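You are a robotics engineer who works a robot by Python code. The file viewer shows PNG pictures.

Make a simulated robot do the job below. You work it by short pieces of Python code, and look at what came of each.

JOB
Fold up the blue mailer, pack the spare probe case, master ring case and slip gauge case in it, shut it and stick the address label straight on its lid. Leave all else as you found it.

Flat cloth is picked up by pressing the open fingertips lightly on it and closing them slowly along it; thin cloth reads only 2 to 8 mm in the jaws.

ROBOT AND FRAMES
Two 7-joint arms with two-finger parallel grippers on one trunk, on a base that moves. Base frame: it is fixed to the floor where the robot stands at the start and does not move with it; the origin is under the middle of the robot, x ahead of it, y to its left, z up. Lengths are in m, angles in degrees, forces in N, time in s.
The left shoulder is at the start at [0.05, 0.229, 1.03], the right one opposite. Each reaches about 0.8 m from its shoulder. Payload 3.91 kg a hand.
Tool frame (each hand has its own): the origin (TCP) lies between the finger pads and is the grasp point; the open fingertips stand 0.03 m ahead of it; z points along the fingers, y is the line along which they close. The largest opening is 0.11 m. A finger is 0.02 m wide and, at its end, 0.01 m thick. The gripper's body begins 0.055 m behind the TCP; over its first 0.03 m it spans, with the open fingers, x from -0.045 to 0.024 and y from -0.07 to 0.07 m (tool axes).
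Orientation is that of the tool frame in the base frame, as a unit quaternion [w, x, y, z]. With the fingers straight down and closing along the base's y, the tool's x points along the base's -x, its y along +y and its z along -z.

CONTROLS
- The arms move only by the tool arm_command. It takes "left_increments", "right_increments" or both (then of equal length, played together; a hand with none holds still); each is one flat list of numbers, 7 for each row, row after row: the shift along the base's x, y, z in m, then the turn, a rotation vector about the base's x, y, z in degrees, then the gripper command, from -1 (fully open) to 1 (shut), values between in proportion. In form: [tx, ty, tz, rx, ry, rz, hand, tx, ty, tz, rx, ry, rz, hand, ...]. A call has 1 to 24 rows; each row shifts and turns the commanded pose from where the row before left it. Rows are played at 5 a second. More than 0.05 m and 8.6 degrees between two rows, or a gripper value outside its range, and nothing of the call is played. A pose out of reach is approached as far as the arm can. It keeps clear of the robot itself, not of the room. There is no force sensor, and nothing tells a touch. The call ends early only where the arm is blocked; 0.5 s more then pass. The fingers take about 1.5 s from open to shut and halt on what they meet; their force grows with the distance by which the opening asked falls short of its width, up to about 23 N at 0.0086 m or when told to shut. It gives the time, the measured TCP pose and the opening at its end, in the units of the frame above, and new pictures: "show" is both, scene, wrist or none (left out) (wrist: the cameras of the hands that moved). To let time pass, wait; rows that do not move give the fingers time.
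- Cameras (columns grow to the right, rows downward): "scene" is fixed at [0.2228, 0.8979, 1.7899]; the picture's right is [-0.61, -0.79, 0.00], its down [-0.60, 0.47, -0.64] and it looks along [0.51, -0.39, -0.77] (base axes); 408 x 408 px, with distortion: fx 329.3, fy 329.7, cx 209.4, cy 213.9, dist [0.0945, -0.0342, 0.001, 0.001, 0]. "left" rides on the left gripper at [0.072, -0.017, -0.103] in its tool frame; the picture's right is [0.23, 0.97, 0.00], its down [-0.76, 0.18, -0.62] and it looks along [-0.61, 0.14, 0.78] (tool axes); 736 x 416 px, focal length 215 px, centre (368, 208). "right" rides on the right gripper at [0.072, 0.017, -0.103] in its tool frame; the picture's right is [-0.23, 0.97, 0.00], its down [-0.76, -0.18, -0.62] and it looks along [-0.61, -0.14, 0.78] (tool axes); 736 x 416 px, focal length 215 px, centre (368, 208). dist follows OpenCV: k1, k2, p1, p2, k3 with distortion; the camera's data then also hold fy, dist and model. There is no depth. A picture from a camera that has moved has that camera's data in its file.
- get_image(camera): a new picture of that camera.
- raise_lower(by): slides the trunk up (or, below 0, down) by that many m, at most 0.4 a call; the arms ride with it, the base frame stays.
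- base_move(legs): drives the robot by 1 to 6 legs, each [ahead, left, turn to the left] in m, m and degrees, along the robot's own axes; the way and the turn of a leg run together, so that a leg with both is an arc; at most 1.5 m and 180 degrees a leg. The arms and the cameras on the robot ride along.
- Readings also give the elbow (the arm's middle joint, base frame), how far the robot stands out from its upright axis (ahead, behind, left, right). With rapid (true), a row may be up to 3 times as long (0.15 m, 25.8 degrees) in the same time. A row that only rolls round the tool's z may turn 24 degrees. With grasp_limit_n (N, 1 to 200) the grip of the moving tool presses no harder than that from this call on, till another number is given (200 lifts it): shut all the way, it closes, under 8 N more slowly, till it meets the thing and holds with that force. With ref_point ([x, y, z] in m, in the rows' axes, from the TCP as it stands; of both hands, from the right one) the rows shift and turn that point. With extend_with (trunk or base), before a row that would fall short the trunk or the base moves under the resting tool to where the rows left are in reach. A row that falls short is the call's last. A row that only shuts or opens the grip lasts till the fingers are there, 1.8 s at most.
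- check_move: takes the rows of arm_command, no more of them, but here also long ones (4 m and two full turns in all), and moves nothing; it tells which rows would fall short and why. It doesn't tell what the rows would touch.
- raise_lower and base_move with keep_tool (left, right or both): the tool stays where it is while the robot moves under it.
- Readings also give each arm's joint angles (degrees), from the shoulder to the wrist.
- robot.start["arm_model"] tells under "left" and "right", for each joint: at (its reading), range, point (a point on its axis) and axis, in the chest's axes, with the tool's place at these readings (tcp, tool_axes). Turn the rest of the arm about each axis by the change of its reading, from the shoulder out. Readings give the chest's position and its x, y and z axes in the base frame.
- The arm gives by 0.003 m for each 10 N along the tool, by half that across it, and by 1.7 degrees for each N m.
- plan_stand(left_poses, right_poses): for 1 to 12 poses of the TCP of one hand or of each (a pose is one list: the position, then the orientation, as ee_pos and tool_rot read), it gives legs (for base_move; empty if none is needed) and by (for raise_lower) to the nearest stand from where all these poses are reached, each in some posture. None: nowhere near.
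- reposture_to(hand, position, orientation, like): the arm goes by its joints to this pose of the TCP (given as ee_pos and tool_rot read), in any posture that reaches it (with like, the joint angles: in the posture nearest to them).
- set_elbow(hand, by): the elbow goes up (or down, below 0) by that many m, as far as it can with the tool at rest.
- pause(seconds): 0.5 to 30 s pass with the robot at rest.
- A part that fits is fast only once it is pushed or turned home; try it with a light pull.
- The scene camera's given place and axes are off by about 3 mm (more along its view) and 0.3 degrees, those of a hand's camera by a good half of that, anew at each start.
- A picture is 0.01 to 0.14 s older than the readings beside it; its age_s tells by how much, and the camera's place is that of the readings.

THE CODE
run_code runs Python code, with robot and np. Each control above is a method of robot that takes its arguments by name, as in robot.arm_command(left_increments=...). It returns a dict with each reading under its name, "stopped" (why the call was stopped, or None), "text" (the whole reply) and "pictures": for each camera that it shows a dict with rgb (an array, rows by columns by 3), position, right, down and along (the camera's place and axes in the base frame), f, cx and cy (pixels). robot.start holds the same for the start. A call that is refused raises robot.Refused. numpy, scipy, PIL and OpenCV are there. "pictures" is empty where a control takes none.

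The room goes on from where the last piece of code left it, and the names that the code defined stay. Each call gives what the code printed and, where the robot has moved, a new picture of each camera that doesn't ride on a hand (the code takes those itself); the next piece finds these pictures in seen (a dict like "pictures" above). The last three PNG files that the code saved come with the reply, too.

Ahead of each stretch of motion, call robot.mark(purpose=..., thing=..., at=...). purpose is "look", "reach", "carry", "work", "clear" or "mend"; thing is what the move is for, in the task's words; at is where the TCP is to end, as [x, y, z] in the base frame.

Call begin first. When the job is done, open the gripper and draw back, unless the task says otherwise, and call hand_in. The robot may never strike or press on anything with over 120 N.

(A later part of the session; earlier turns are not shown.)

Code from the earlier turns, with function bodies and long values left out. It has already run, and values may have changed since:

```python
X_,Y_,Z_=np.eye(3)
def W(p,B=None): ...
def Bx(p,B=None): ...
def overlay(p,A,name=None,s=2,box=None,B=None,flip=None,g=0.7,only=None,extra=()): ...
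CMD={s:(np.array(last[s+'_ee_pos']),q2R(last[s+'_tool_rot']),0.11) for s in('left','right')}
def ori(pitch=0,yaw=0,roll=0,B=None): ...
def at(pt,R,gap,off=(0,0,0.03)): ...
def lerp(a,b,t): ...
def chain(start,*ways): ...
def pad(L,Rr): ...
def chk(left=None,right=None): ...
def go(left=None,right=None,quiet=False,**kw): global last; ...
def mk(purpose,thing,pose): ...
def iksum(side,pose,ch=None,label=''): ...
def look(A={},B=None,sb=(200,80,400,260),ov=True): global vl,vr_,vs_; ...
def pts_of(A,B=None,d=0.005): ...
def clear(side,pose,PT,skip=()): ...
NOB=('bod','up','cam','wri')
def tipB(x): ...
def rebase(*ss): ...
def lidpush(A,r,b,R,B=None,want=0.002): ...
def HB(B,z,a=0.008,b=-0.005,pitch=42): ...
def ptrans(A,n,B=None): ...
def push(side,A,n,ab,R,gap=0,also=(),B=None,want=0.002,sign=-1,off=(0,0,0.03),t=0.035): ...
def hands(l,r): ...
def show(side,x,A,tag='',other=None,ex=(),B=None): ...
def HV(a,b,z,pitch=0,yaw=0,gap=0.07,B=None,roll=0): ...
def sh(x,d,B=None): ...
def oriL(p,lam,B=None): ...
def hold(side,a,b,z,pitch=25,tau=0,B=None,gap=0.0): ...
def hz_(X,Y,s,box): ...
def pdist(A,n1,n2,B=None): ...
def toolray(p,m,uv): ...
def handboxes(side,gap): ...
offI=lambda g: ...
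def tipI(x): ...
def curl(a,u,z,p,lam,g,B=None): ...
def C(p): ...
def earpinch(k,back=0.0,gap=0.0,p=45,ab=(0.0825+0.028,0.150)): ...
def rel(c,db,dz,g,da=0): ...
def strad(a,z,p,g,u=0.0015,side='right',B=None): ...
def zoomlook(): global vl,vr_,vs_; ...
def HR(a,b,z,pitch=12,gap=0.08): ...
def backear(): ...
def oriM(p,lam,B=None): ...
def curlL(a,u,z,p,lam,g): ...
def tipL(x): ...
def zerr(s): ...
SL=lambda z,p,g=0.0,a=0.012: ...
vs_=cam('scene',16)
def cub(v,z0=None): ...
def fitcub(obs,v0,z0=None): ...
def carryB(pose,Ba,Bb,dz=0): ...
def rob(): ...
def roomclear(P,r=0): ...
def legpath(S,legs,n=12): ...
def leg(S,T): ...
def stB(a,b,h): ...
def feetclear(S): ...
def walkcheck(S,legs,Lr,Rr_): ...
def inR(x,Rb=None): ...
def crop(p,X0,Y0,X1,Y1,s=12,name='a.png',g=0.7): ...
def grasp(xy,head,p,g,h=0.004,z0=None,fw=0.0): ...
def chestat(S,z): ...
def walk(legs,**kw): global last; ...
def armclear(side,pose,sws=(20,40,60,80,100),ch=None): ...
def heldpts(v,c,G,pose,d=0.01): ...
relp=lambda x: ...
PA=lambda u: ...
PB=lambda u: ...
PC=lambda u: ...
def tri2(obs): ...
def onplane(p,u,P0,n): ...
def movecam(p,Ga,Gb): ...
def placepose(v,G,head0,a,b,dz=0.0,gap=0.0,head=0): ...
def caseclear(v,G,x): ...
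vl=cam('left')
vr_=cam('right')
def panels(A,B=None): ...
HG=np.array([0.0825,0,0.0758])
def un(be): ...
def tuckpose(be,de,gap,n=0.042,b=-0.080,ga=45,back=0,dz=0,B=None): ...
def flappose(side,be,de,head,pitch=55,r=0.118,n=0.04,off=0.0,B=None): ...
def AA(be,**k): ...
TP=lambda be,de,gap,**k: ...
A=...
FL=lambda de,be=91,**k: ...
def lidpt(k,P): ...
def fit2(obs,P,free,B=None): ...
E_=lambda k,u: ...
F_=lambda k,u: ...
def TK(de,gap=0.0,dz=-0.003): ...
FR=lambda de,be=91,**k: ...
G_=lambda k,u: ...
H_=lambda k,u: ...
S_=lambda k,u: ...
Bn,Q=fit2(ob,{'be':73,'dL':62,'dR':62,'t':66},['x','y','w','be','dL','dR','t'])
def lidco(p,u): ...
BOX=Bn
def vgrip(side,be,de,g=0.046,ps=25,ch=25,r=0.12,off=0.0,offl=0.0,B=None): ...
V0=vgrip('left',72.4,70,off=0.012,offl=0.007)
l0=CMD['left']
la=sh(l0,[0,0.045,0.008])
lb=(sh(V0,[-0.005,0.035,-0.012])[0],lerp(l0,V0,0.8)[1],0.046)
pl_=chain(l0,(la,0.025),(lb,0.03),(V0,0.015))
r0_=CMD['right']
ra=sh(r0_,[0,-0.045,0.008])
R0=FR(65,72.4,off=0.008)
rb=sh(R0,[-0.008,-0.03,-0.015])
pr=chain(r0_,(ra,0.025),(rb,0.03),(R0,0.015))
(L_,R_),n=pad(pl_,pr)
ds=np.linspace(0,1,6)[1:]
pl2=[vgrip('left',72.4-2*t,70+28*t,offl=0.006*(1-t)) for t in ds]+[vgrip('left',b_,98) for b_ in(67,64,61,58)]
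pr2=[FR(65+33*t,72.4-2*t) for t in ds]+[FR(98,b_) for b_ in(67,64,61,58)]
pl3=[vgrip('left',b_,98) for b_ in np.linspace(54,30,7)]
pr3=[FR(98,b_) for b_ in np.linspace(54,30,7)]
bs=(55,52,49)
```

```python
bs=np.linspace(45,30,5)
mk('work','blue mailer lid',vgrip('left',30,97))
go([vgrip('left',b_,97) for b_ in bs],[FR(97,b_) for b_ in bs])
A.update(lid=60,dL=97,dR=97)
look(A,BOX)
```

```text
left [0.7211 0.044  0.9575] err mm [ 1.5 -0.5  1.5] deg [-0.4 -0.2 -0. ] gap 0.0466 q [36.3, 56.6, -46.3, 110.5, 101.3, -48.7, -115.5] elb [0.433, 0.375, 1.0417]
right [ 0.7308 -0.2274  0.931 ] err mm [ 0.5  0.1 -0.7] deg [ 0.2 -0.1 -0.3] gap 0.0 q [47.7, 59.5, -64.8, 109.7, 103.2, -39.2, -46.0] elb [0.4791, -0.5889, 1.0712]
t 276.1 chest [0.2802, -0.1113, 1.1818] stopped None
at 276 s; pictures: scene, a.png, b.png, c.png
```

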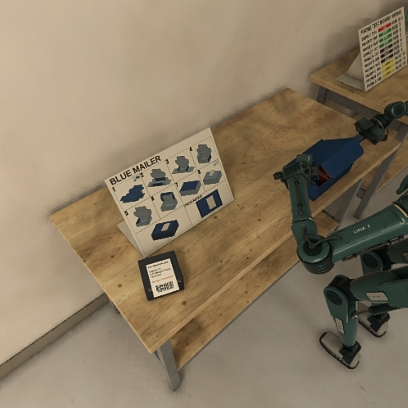

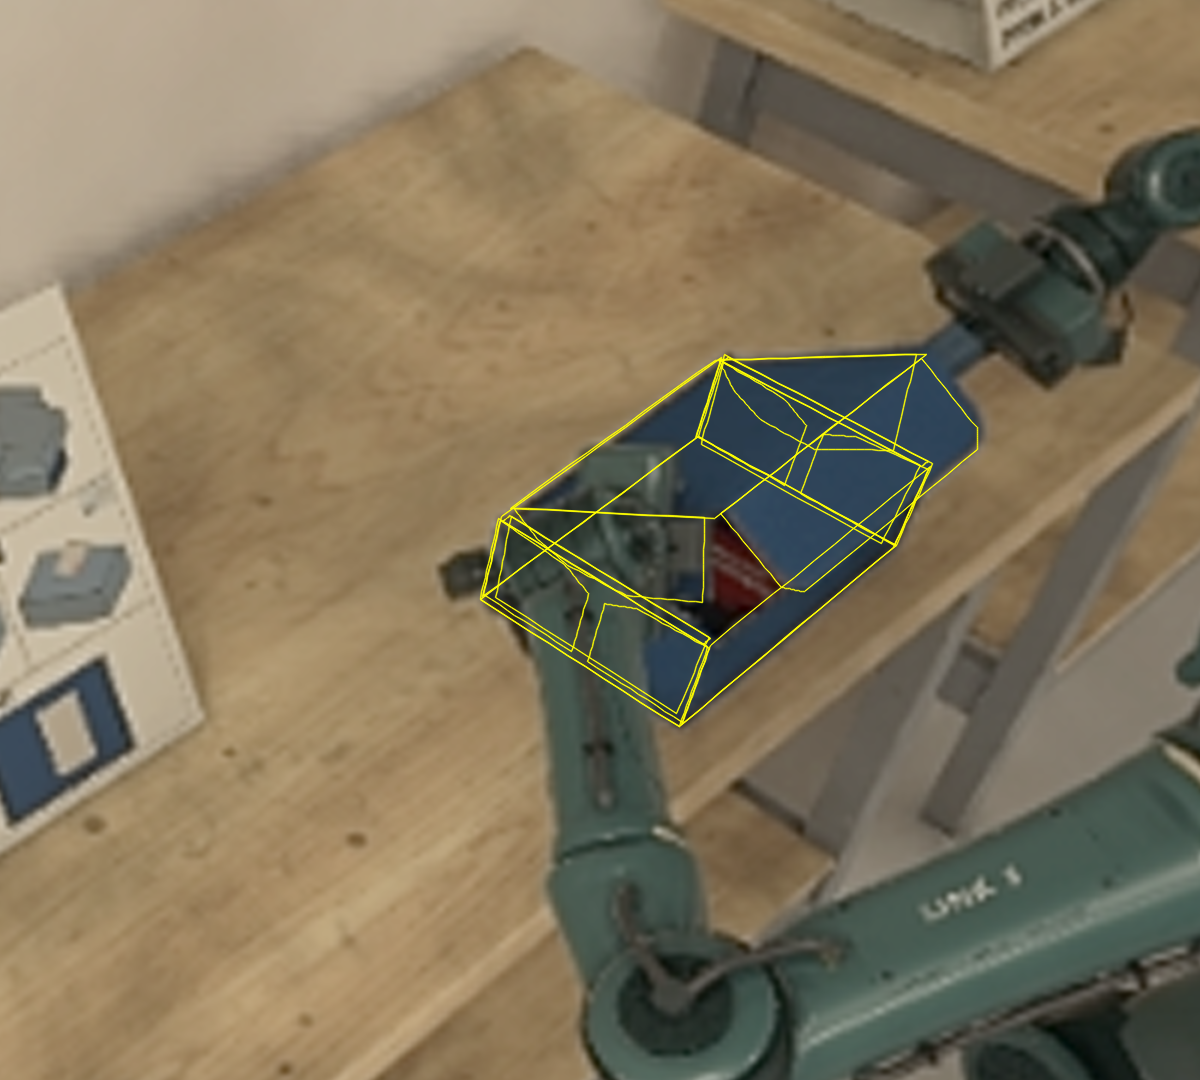

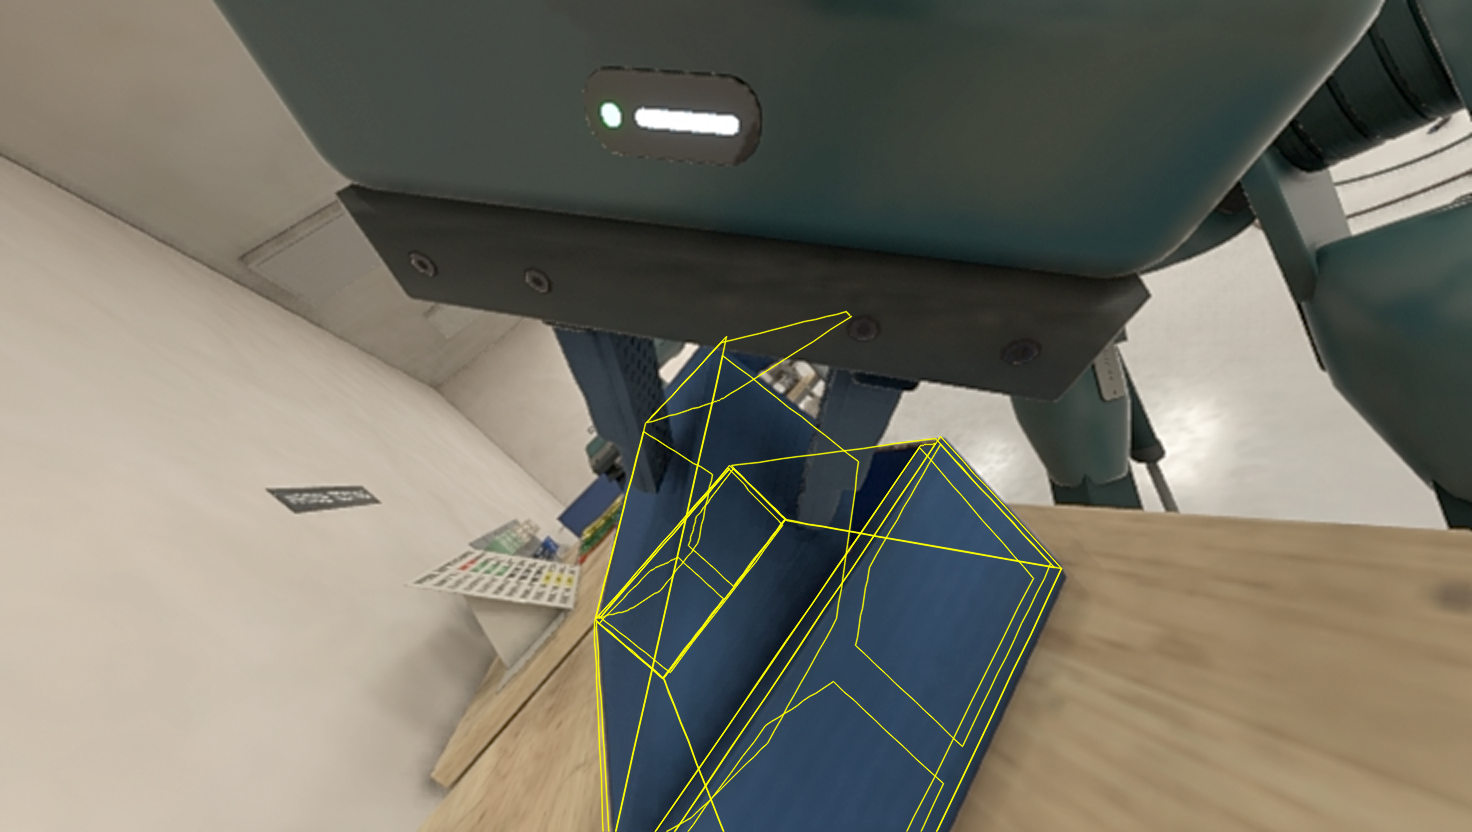

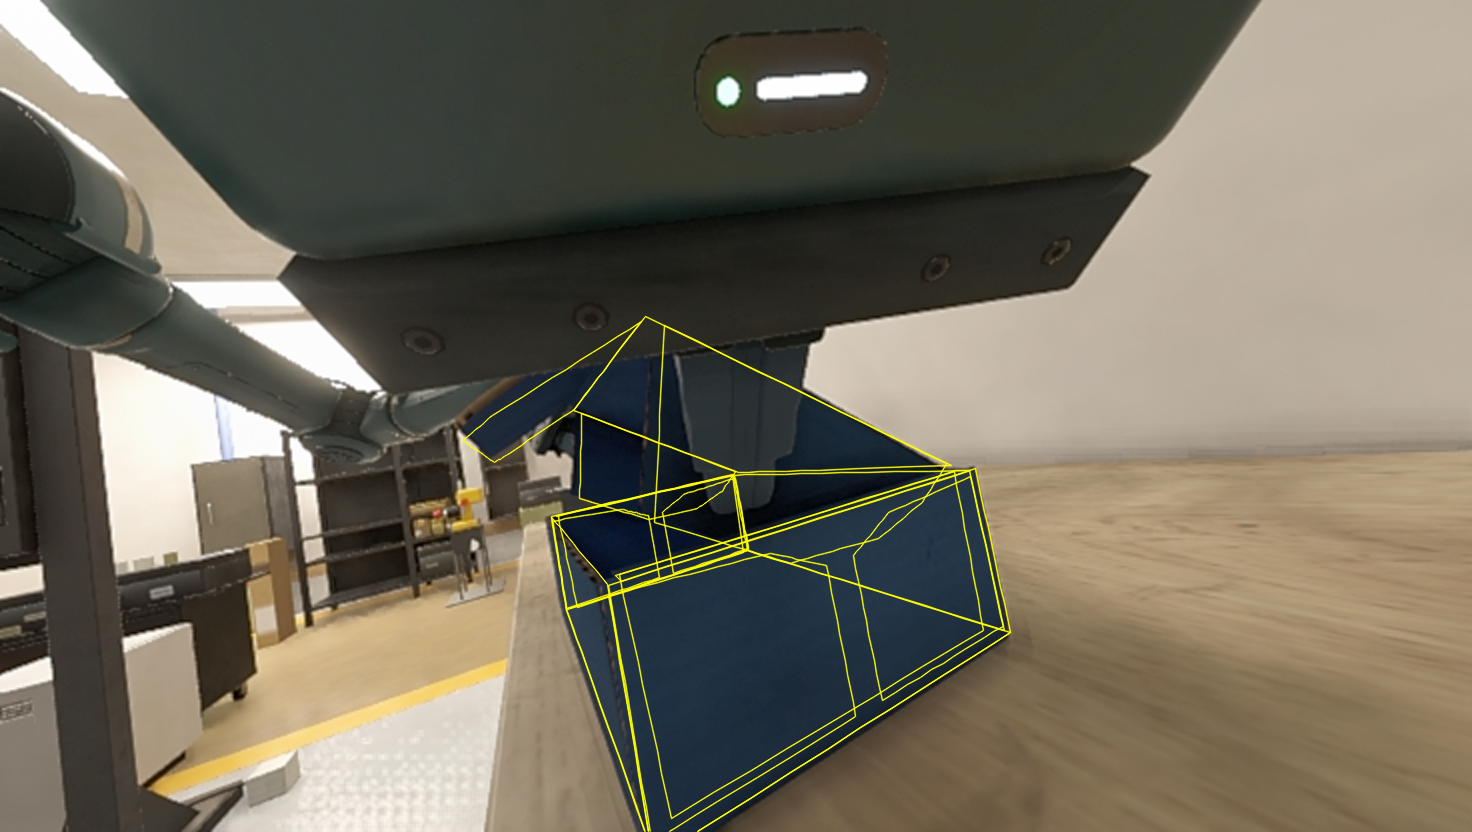

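```python
cH=crop(vr_,440,360,1030,832,4,'a.png',0.45);cG=crop(vl,580,330,1080,832,4,'b.png',0.5)
overlay(vs_,None,'c.png',s=12,box=(278,130,370,205),g=0.6)
```

```text
a.png (221, 0, 516, 236)
b.png (196, 0, 446, 251)
at 276 s; pictures: a.png, b.png, c.png
```

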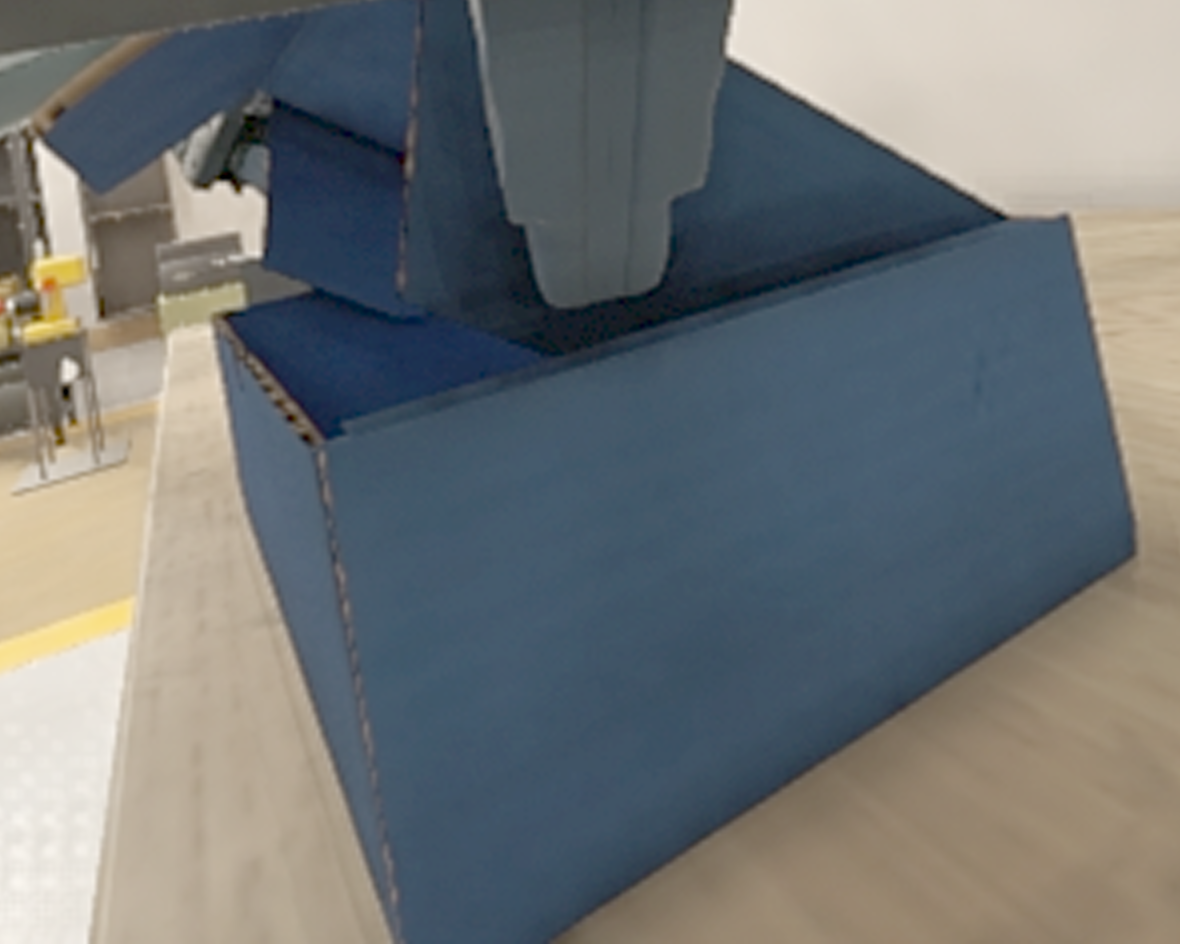

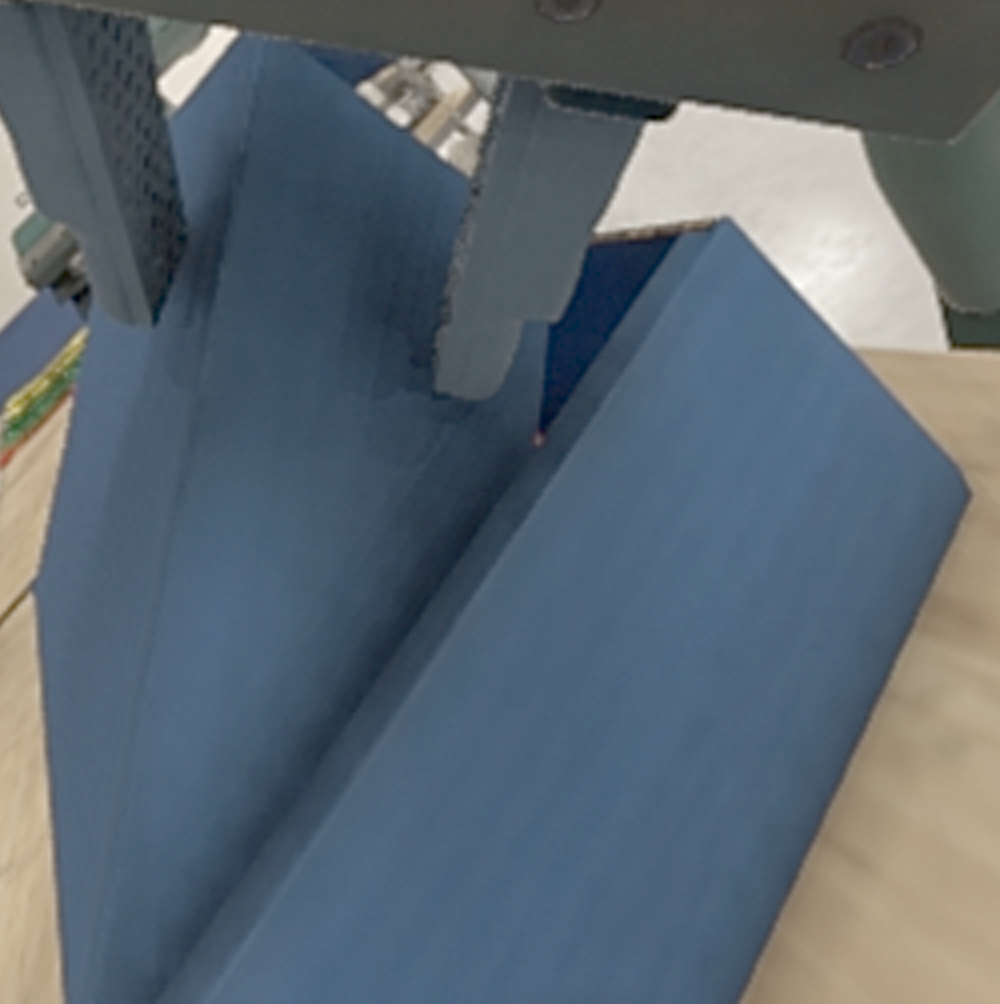

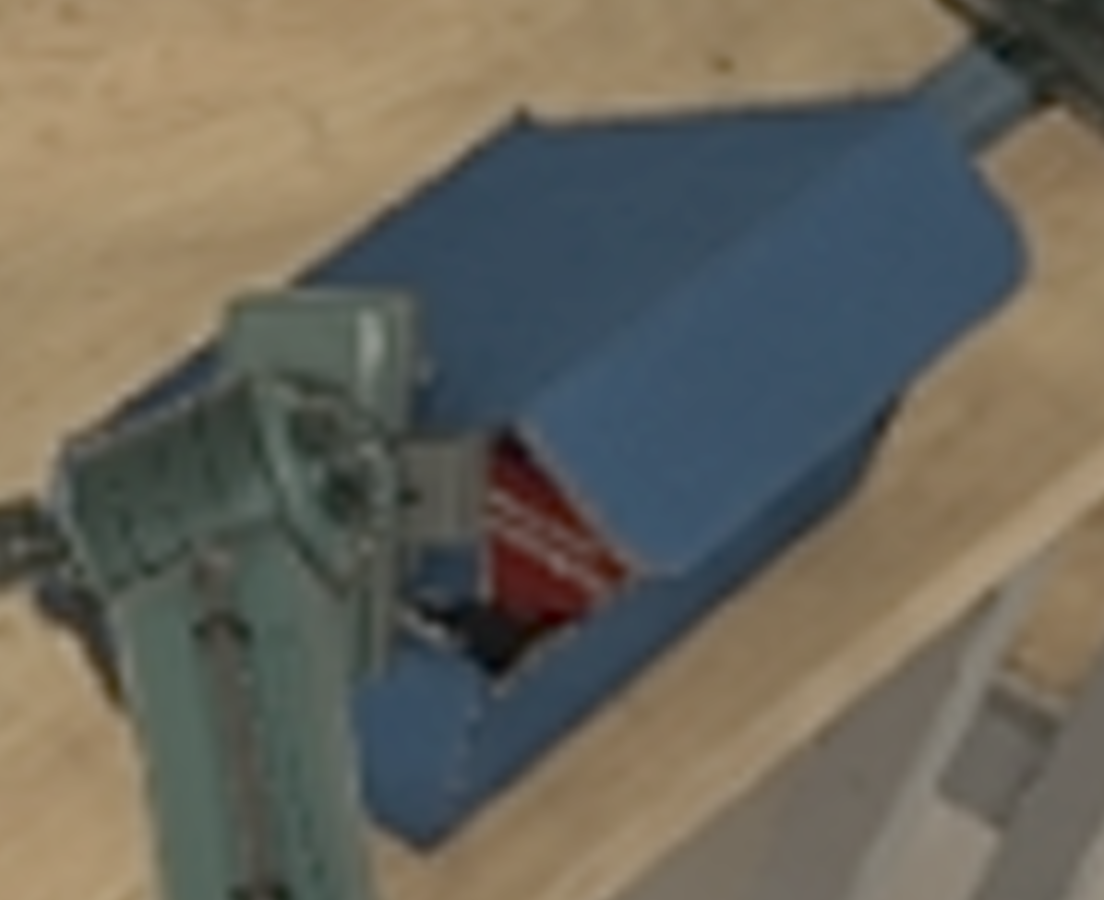

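```python
G_=lambda k,u:(vl,k,hz_(*u,4,cG));H_=lambda k,u:(vr_,k,hz_(*u,4,cH))
ob=[H_('BRT',(1068,213)),H_('FRT',(318,445)),H_('FLT',(213,315)),H_('BRB',(1137,555)),H_(('L',128,64.5),(262,265)),H_(('R',128,64.5),(398,290)),H_([('t',68,-90),('t',68,90)],(70,168)),H_([('t',0,108),('t',57,108)],(170,148)),H_([('t',0,-108),('t',57,-108)],(95,75)),
G_('FLT',(727,215)),G_('FLB',(972,492))]
Bn,Q=fit2(ob,{'be':30,'dL':97,'dR':97,'t':56},['x','y','w','be','t'])
BOX=Bn;be1=Q['be'];A.update(lid=90-be1,tuck=Q['t'],dL=89,dR=89)
def tuckV(be,de,p=0.03,q=0.04,b=0.02,offp=0.0,offq=0.0,lean=12,B=None):
    B=B or BOX;u,nn=un(be);d_=np.radians(de);t=np.cos(d_)*u+np.sin(d_)*nn;m=-np.sin(d_)*u+np.cos(d_)*nn
    Cc=HG+0.158*u+b*Y_;P=Cc-p*u-(0.0015+offp)*nn;Q_=Cc+q*t-(0.0015+offq)*m
    g=np.linalg.norm(Q_-P);y=(Q_-P)/g;z0=np.cross(-Y_,y);l=np.radians(lean);z=np.cos(l)*z0+np.sin(l)*Y_
    return at(W((P+Q_)/2,B),B['R']@np.stack([np.cross(y,z),y,z],1),g,(0.009 if lean>0 else 0,0,0.03))
TV0=tuckV(be1,Q['t'],offq=0.005,offp=0.0005);print(np.round(BOX['R'].T@TV0[1],2),TV0[2])
r0_=CMD['right'];ra=sh(r0_,[0,-0.03,0.012]);rb=at(W([-0.06,-0.14,0.185]),lerp(r0_,TV0,0.45)[1],0.04);rc=sh(TV0,[0,-0.04,0.035])
pr=chain(r0_,(ra,0.018),rb,rc,(sh(TV0,[0,0,0.012]),0.03),(TV0,0.007))
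lh=sh(CMD['left'],[0,0.004,0])
for r in pr: show('right',r,A,'R',other=lh)
for be,de in((29,80),(29,104),(22,104),(17,102)): x=tuckV(be,de);show('right',x,AA(be,tuck=de),'V%d/%d'%(be,de),other=lh,ex=('lid','tuck'));iksum('right',x)
chk(None,pr+[tuckV(29,80),tuckV(29,104),tuckV(17,102)])
```

```text
{'x': 0.7598, 'y': -0.0818, 'w': 4.6647, 'be': 31.9614, 't': 57.7011} shift [0.4 0.6 0. ] res [1.7, 3.7, 1.7, 2.4, 5.4, 8.2, 5.1, 0.9, 0.1, 2.3, 2.9]
[[-0.01 -1.   -0.04]
 [-0.98 -0.    0.21]
 [-0.21  0.04 -0.98]] 0.06541912941116679
R [-0.033 -0.135  0.097] g0.000 | fing dR:tip+ 12 | body lid:bodb 62 | rch 0.38 tbl 0.087 hand 0.222
R [-0.033 -0.15   0.103] g0.000 | fing dR:tip+ 26 | body lid:bodb 77 | rch 0.39 tbl 0.093 hand 0.235
R [-0.042 -0.146  0.13 ] g0.013 | fing dR:tip+ 22 | body lid:bodb 87 | rch 0.37 tbl 0.125 hand 0.229
R [-0.051 -0.143  0.157] g0.027 | fing lid:tip+ 22 | body lid:body 102 | rch 0.36 tbl 0.152 hand 0.228
R [-0.06  -0.14   0.185] g0.040 | fing lid:tip- 40 | body lid:body 122 | rch 0.36 tbl 0.181 hand 0.232
R [-0.06  -0.108  0.184] g0.046 | fing lid:tip- 25 | body lid:body 104 | rch 0.37 tbl 0.181 hand 0.198
R [-0.059 -0.075  0.184] g0.053 | fing lid:tip- 27 | body lid:body 94 | rch 0.38 tbl 0.181 hand 0.165
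R [-0.058 -0.043  0.183] g0.059 | fing lid:tip- 29 | body lid:body 97 | rch 0.40 tbl 0.181 hand 0.132
R [-0.058 -0.011  0.183] g0.065 | fing lid:tip- 32 | body lid:body 102 | rch 0.43 tbl 0.182 hand 0.100
R [-0.058  0.009  0.172] g0.065 | fing lid:tip- 22 | body lid:body 90 | rch 0.43 tbl 0.170 hand 0.077
R [-0.058  0.029  0.16 ] g0.065 | fing lid:tip- 12 | body lid:body 79 | rch 0.44 tbl 0.159 hand 0.055
R [-0.058  0.029  0.154] g0.065 | fing lid:tip- 7 | body lid:body 73 | rch 0.44 tbl 0.153 hand 0.053
R [-0.058  0.029  0.148] g0.065 | fing lid:tip- 3 | body lid:body 67 | rch 0.44 tbl 0.147 hand 0.052
V29/80 [-0.056  0.029  0.132] g0.056 | fing f:tip+ 46 | body lid:body 59 | rch 0.38 tbl 0.121 hand 0.052
 | q6+1 sw 40..60(3) best 50 [56, 11, -59, 111, -133, 105, 163] | q6-1 sw 40..150(12) best 80 [80, 19, -83, 111, 65, -84, -4] 
V29/104 [-0.049  0.029  0.128] g0.046 | fing f:tip+ 36 | body lid:body 54 | rch 0.35 tbl 0.111 hand 0.052
 | q6+1 sw 40..150(9) best 130 [118, 7, -125, 118, -121, 50, -149] | q6-1 sw 0..150(16) best 80 [76, 19, -87, 118, 44, -85, 3] 
V22/104 [-0.055  0.029  0.112] g0.046 | fing f:tip+ 16 | body lid:body 54 | rch 0.33 tbl 0.091 hand 0.055
 | q6+1 sw -10..150(8) best 120 [107, 9, -121, 122, -137, 64, -145] | q6-1 sw -10..150(17) best 70 [64, 18, -84, 122, 27, -91, -1] 
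V17/102 [-0.058  0.029  0.1  ] g0.047 | fing f:tip+ 3 | body lid:body 55 | rch 0.33 tbl 0.077 hand 0.059
 | q6+1 sw -10..150(8) best 120 [105, 7, -124, 123, -144, 68, -140] | q6-1 sw -10..150(17) best 60 [53, 18, -79, 123, 15, -93, -8] 
every row is in reach
at 276 s; pictures: scene
```

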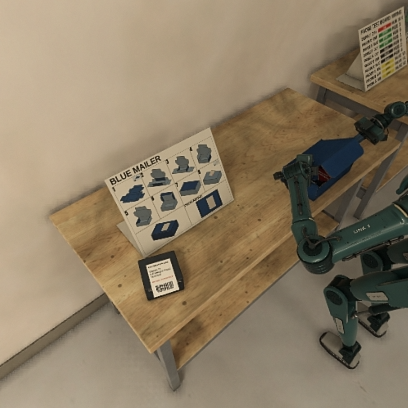

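```python
HG0=np.array([0.0825,0,0.0758])
def lidpt(k,P):
    u,nn=un(P['be']);H=HG0+np.array([P.get('ha',0),0,P.get('hz',0)])/1000
    if k[0] in('L','R'):
        sg=1 if k[0]=='L' else -1;de=np.radians(P['d'+k[0]]);return H+k[1]/1000*u+sg*0.1148*Y_+k[2]/1000*(np.cos(de)*sg*Y_+np.sin(de)*nn)
    if k[0]=='lid': return H+k[1]/1000*u+k[2]/1000*Y_-(k[3] if len(k)>3 else 0)/1000*nn
    de=np.radians(P['t']);return H+0.158*u+k[1]/1000*(np.cos(de)*u+np.sin(de)*nn)+k[2]/1000*Y_
ob2=ob+[H_([('lid',0,-116,1.5),('lid',158,-116,1.5)],(730,60)),H_([('lid',0,-116,1.5),('lid',158,-116,1.5)],(1003,216)),H_(('lid',158,114),(262,92)),G_([('lid',0,-116,1.5),('lid',158,-116,1.5)],(92,315)),G_([('lid',0,-116,1.5),('lid',158,-116,1.5)],(42,560)),G_([('lid',158,-116,1.5),('lid',158,116,1.5)],(205,80))]
Bn,Q=fit2(ob2,{'be':31,'dL':97,'dR':97,'t':56,'ha':0,'hz':0},['x','y','w','be','t','ha','hz'])
Bn,Q=fit2(ob2,{'be':31,'dL':97,'dR':97,'t':56,'ha':0,'hz':0.5},['x','y','w','be','t','ha'])
```

```text
{'x': 0.7607, 'y': -0.0814, 'w': 4.7328, 'be': 33.0113, 't': 61.2077, 'ha': -7.2225, 'hz': -2.0312} shift [0.9 0.3 0. ] res [1.5, 3.4, 2.2, 2.5, 1.2, 2.6, 0.3, 0.4, 0.1, 1.7, 2.5, 0.2, 0.5, 0.8, 0.2, 0.2, 1.9]
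{'x': 0.7608, 'y': -0.0809, 'w': 4.62, 'be': 32.0762, 't': 60.9751, 'ha': -6.8417} shift [1.  0.8 0. ] res [1.6, 3.1, 2.4, 2.1, 1.5, 2.3, 0.4, 0.3, 0.2, 1.9, 3.0, 0.5, 2.5, 1.0, 0.2, 1.2, 2.2]
at 276 s; pictures: none, as the robot has not moved
```

```python
BOX=Bn;be1=32.2;HG=HG0+[-0.0068,0,0.0];A.update(k=95.2,lid=90-be1-5.2,tuck=61)
TV0=tuckV(be1,61,offq=0.005,offp=0.0005)
r0_=CMD['right'];ra=sh(r0_,[0,-0.03,0.012]);rb=at(W([-0.06,-0.14,0.19]),lerp(r0_,TV0,0.45)[1],0.04);rc=sh(TV0,[0,-0.04,0.035])
pr=chain(r0_,(ra,0.018),rb,rc,(sh(TV0,[0,0,0.012]),0.03),(TV0,0.007))
for r in pr[-5:]: show('right',r,A,'R',other=lh)
mk('reach','blue mailer tuck flap',TV0)
go([sh(CMD['left'],[0,0.002,0]),lh],pr)
look(A,BOX)
```

```text
R [-0.064 -0.011  0.183] g0.065 | fing lid:tip- 32 | body lid:body 101 | rch 0.42 tbl 0.182 hand 0.100
R [-0.064  0.009  0.171] g0.065 | fing lid:tip- 22 | body lid:body 90 | rch 0.42 tbl 0.171 hand 0.077
R [-0.064  0.029  0.16 ] g0.065 | fing lid:tip- 12 | body lid:body 78 | rch 0.43 tbl 0.159 hand 0.054
R [-0.064  0.029  0.154] g0.065 | fing lid:tip- 7 | body lid:body 72 | rch 0.43 tbl 0.153 hand 0.052
R [-0.064  0.029  0.148] g0.065 | fing lid:tip- 3 | body lid:body 66 | rch 0.43 tbl 0.147 hand 0.052
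left [0.7205 0.0476 0.9555] err mm [ 1.3 -0.9 -0.5] deg [-0.2  0.1  0.2] gap 0.0465 q [35.9, 57.0, -46.1, 110.2, 101.9, -48.8, -116.2] elb [0.431, 0.377, 1.0465]
right [ 0.6945 -0.0639  1.0005] err mm [-1.1 -0.3 -0.1] deg [-0.  -0.  -0.2] gap 0.065 q [81.4, 16.2, -79.4, 97.6, 85.9, -87.5, -12.1] elb [0.6402, -0.3954, 1.1425]
t 279.1 chest [0.2786, -0.1101, 1.1825] stopped None
at 279 s; pictures: scene, a.png, b.png, c.png
```

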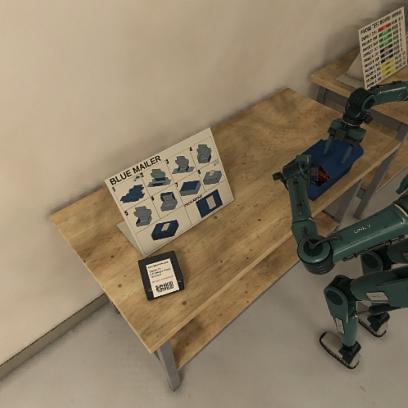

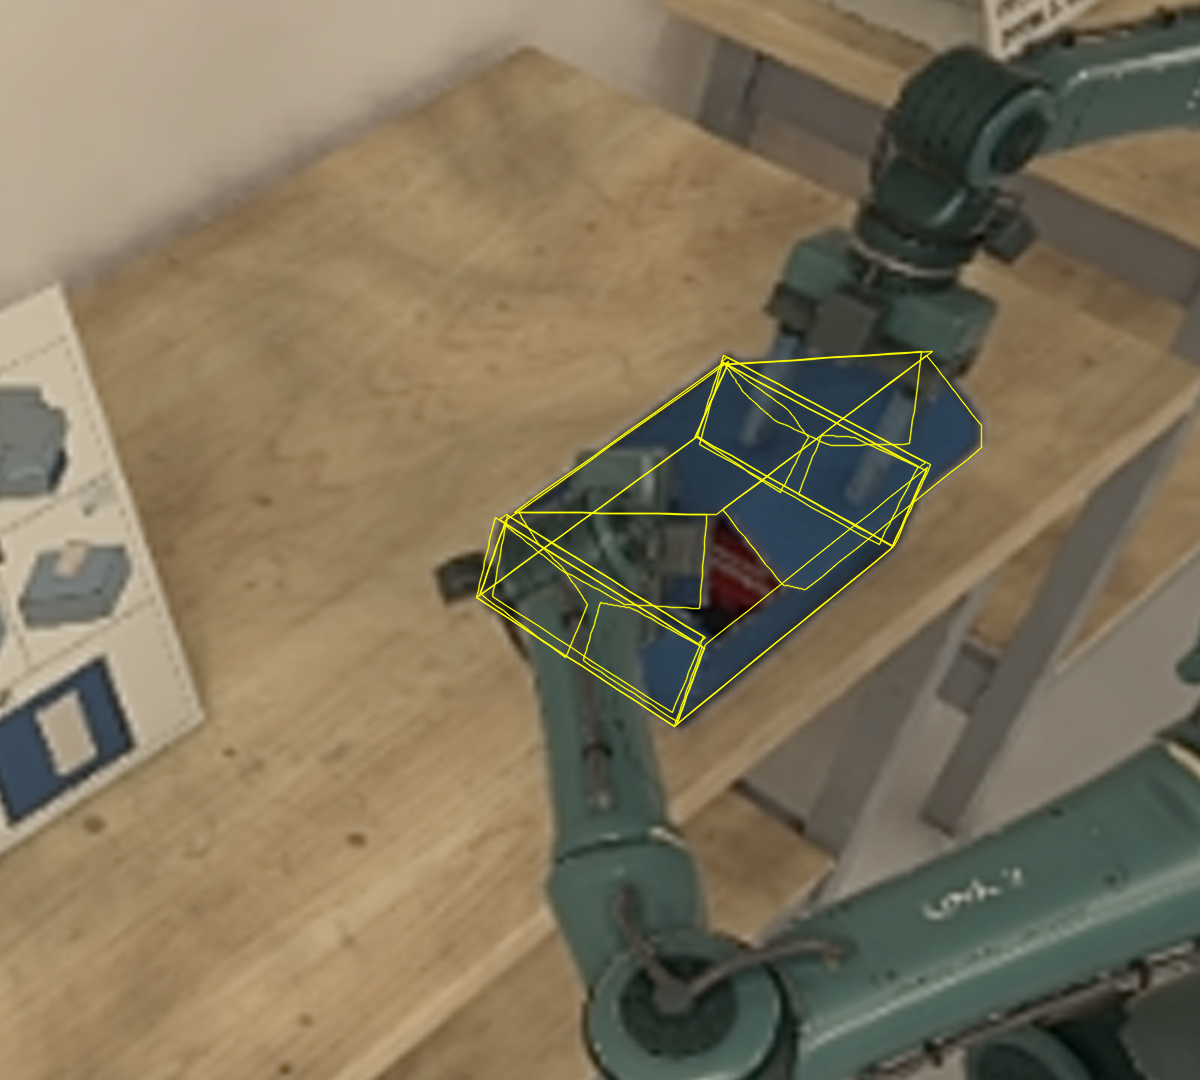

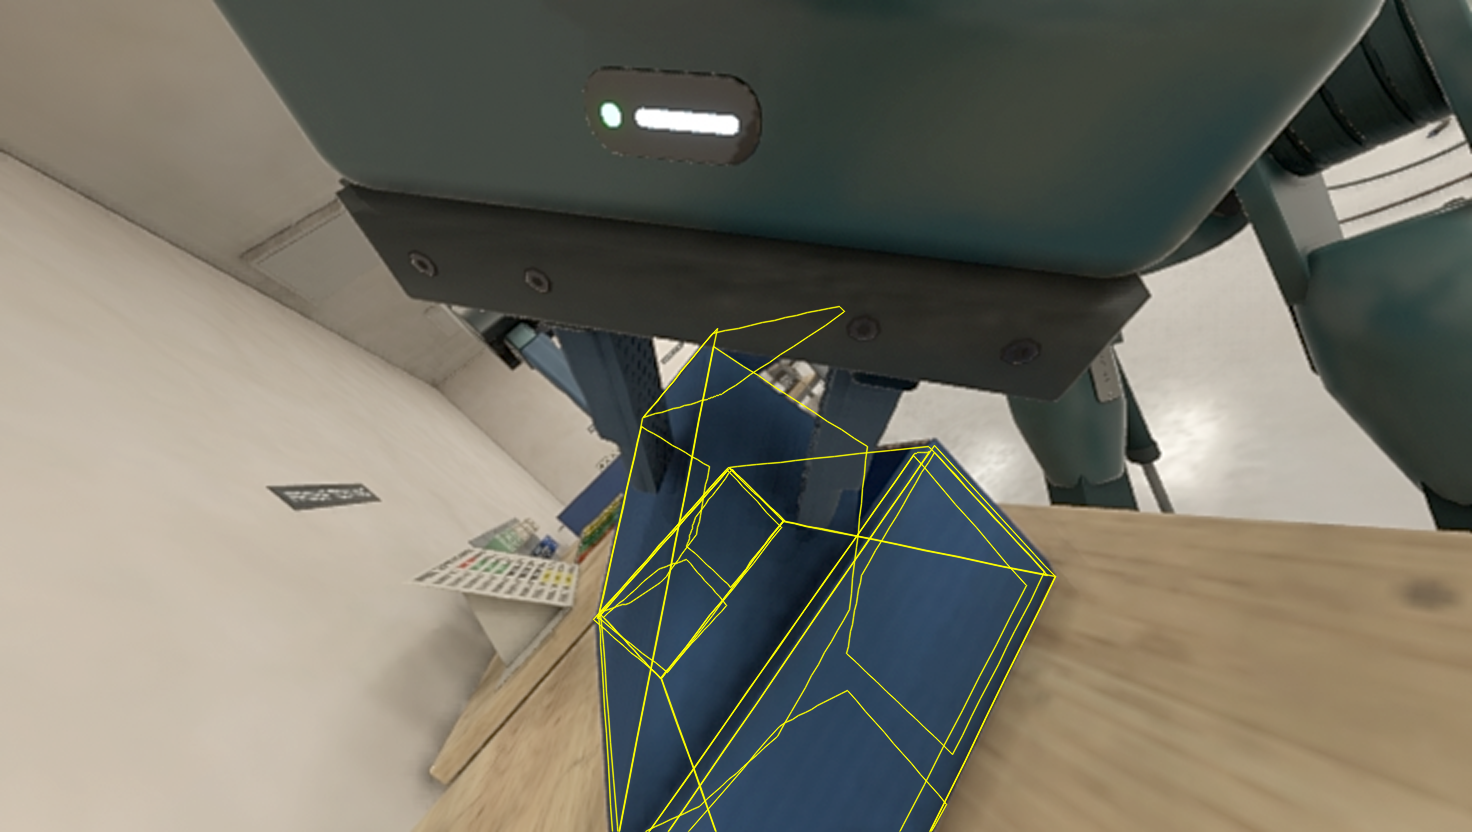

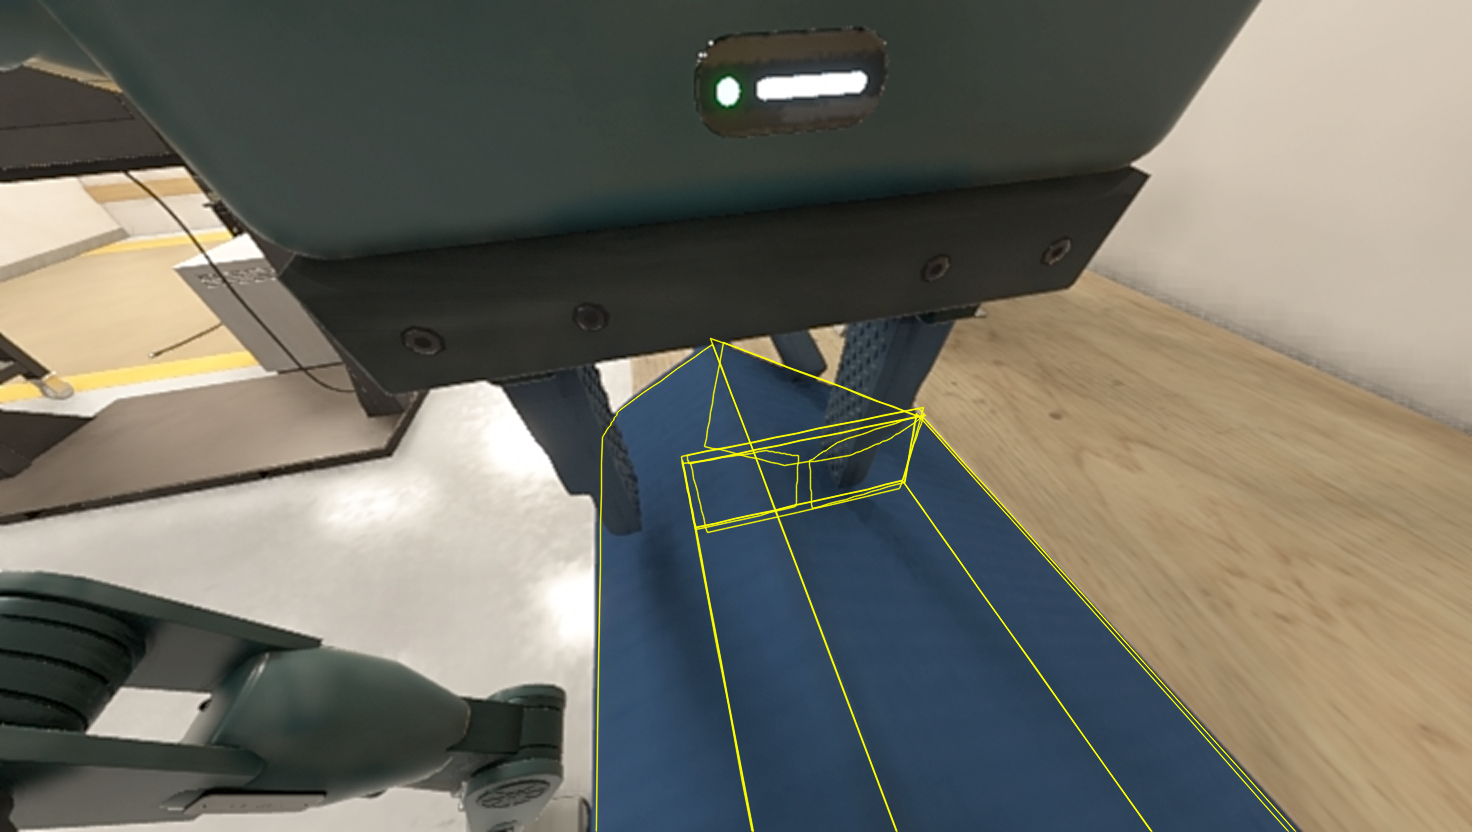

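```python
Rs=ori(50,-102,0)
STOP,part=push('left',A,'k',(0.0825+0.045,0.03),Rs,0,also=('lid',),want=0.002,off=(0,0,0.03));print(part,Bx(STOP[0]+STOP[1][:,2]*0.03))
l0=CMD['left'];s1=(l0[0]-l0[1][:,2]*0.035+[0,0,0.003],l0[1],0.046)
s2=at(W([0.05,0.145,0.135]),lerp(l0,STOP,0.5)[1],0.015);s3=(sh(STOP,[0.008,0.04,0.05])[0],Rs,0.0);s4=sh(STOP,[0.007,0.004,0.004])
pl_=chain(l0,(s1,0.02),(s2,0.03),(s3,0.03),(s4,0.025),(STOP,0.005))
for l in pl_: show('left',l,A,'L')
armclear('left',s3,(50,80));armclear('left',STOP,(50,80))
chk(pl_,None)
```

```text
tip- [0.09076147 0.03       0.04593782]
L [-0.029  0.122  0.127] g0.046 | fing lid:tip+ 7 | body lid:bodb 69 | rch 0.38 tbl 0.100 hand 0.066
L [-0.032  0.136  0.138] g0.046 | fing lid:tip+ 17 | body lid:bodb 87 | rch 0.37 tbl 0.111 hand 0.082
L [-0.011  0.139  0.137] g0.038 | fing lid:tip+ 26 | body lid:bodb 86 | rch 0.40 tbl 0.114 hand 0.087
L [0.009 0.141 0.136] g0.030 | fing lid:tip- 28 | body lid:bodb 89 | rch 0.43 tbl 0.117 hand 0.097
L [0.03  0.143 0.136] g0.023 | fing dL:tip- 33 | body dL:bodb 96 | rch 0.45 tbl 0.120 hand 0.109
L [0.05  0.145 0.135] g0.015 | fing dL:tip- 40 | body dL:bodb 106 | rch 0.48 tbl 0.123 hand 0.120
L [0.062 0.126 0.125] g0.011 | fing dL:tip- 28 | body dL:body 94 | rch 0.50 tbl 0.115 hand 0.111
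L [0.074 0.108 0.115] g0.007 | fing dL:tip- 19 | body dL:body 79 | rch 0.52 tbl 0.107 hand 0.108
L [0.087 0.089 0.105] g0.004 | fing lid:tip- 19 | body dL:body 70 | rch 0.55 tbl 0.099 hand 0.112
L [0.099 0.07  0.096] g0.000 | fing lid:tip- 19 | body dL:body 60 | rch 0.57 tbl 0.090 hand 0.119
L [0.098 0.058 0.081] g0.000 | fing lid:tip- 14 | body dL:body 42 | rch 0.57 tbl 0.075 hand 0.108
L [0.098 0.046 0.065] g0.000 | fing k:tip- 11 | body dL:body 24 | rch 0.58 tbl 0.060 hand 0.099
L [0.098 0.034 0.05 ] g0.000 | fing k:tip- 9 | body lid:body 6 | rch 0.58 tbl 0.044 hand 0.094
L [0.094 0.032 0.048] g0.000 | fing k:tip- 6 | body lid:body 2 | rch 0.58 tbl 0.042 hand 0.091
L [0.091 0.03  0.046] g0.000 | fing k:tip- 2 | body lid:body -1 | rch 0.58 tbl 0.040 hand 0.088
[0.183 0.095 0.115] rch 0.570 hand brd 0.085 wall 0.357  | sw50 m27 brd 0.10 wall 0.36 z 1.05 | sw80 m37 brd 0.10 wall 0.36 z 1.10
[0.176 0.055 0.065] rch 0.576 hand brd 0.104 wall 0.364  | sw50 m33 brd 0.12 wall 0.37 z 1.03 | sw80 m38 brd 0.12 wall 0.37 z 1.08
every row is in reach
at 279 s; pictures: scene
```

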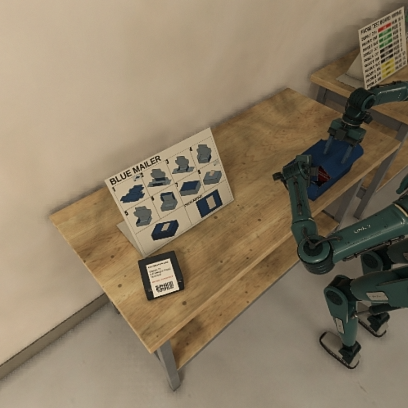

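```python
for p_,h_,zz,bb in((38,-104,0.05,0.03),(30,-105,0.048,0.03),(38,-104,0.055,0.035),(28,-108,0.042,0.03)):
    x,part=push('left',A,'k',(0.0825+zz,bb),ori(p_,h_,0),0,also=('lid',),want=0.002);show('left',x,A,'%d %d %s'%(p_,h_,part))
```

```text
38 -104 tip- [0.091 0.03  0.051] g0.000 | fing k:tip- 2 | body dL:body 10 | rch 0.57 tbl 0.047 hand 0.075
30 -105 tip- [0.091 0.03  0.049] g0.000 | fing k:tip- 2 | body lid:body 16 | rch 0.56 tbl 0.046 hand 0.068
38 -104 tip- [0.09  0.035 0.056] g0.000 | fing k:tip- 2 | body lid:body 14 | rch 0.57 tbl 0.052 hand 0.076
28 -108 tip- [0.092 0.03  0.043] g0.000 | fing k:tip- 2 | body lid:body 15 | rch 0.57 tbl 0.040 hand 0.071
at 279 s; pictures: none, as the robot has not moved
```

```python
Rs=ori(32,-105,0)
STOP,part=push('left',A,'k',(0.0825+0.048,0.03),Rs,0,also=('lid',),want=0.002)
s2=at(W([0.05,0.145,0.135]),lerp(l0,STOP,0.5)[1],0.015);s3=(sh(STOP,[0.008,0.03,0.05])[0],Rs,0.0);s4=sh(STOP,[0.007,0.004,0.004])
pl_=chain(l0,(s1,0.02),(s2,0.03),(s3,0.03),(s4,0.025),(STOP,0.005))
for l in pl_[2:]: show('left',l,A,'L')
mk('reach','blue mailer',STOP)
go(pl_,None)
look(A,BOX)
```

```text
L [-0.011  0.139  0.137] g0.038 | fing lid:tip+ 25 | body lid:bodb 84 | rch 0.39 tbl 0.115 hand 0.086
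L [0.009 0.141 0.136] g0.030 | fing lid:tip- 28 | body lid:bodb 85 | rch 0.41 tbl 0.118 hand 0.095
L [0.03  0.143 0.136] g0.023 | fing dL:tip- 33 | body lid:bodb 89 | rch 0.44 tbl 0.121 hand 0.108
L [0.05  0.145 0.135] g0.015 | fing dL:tip- 40 | body dL:bodb 98 | rch 0.46 tbl 0.124 hand 0.120
L [0.063 0.124 0.126] g0.011 | fing lid:tip- 27 | body lid:body 86 | rch 0.48 tbl 0.117 hand 0.109
L [0.075 0.103 0.117] g0.007 | fing dL:tip- 23 | body dL:body 72 | rch 0.51 tbl 0.110 hand 0.103
L [0.087 0.081 0.108] g0.004 | fing lid:tip- 23 | body dL:body 68 | rch 0.53 tbl 0.103 hand 0.093
L [0.099 0.06  0.099] g0.000 | fing lid:tip- 24 | body lid:body 66 | rch 0.56 tbl 0.096 hand 0.093
L [0.099 0.051 0.084] g0.000 | fing lid:tip- 16 | body dL:body 50 | rch 0.56 tbl 0.080 hand 0.087
L [0.099 0.043 0.068] g0.000 | fing k:tip- 11 | body dL:body 35 | rch 0.57 tbl 0.065 hand 0.081
L [0.098 0.034 0.053] g0.000 | fing k:tip- 9 | body dL:body 21 | rch 0.57 tbl 0.050 hand 0.077
L [0.095 0.032 0.051] g0.000 | fing k:tip- 6 | body lid:body 18 | rch 0.57 tbl 0.048 hand 0.074
L [0.091 0.03  0.049] g0.000 | fing k:tip- 2 | body lid:body 14 | rch 0.57 tbl 0.046 hand 0.070
left [ 0.8529 -0.0299  0.8992] err mm [ 0.8 -1.9  1.5] deg [-0.   0.1 -0.1] gap 0.0002 q [66.2, 16.1, -63.8, 52.3, 91.2, -80.5, -74.1] elb [0.6012, 0.199, 1.0687]
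right [ 0.6946 -0.0642  1.0008] err mm [-1.  -0.6  0.2] deg [-0.  -0.  -0.2] gap 0.0653 q [81.5, 16.2, -79.2, 97.6, 86.0, -87.7, -12.0] elb [0.6402, -0.3954, 1.1425]
t 282.6 chest [0.2789, -0.1099, 1.1812] stopped None
at 283 s; pictures: scene, a.png, b.png, c.png
```

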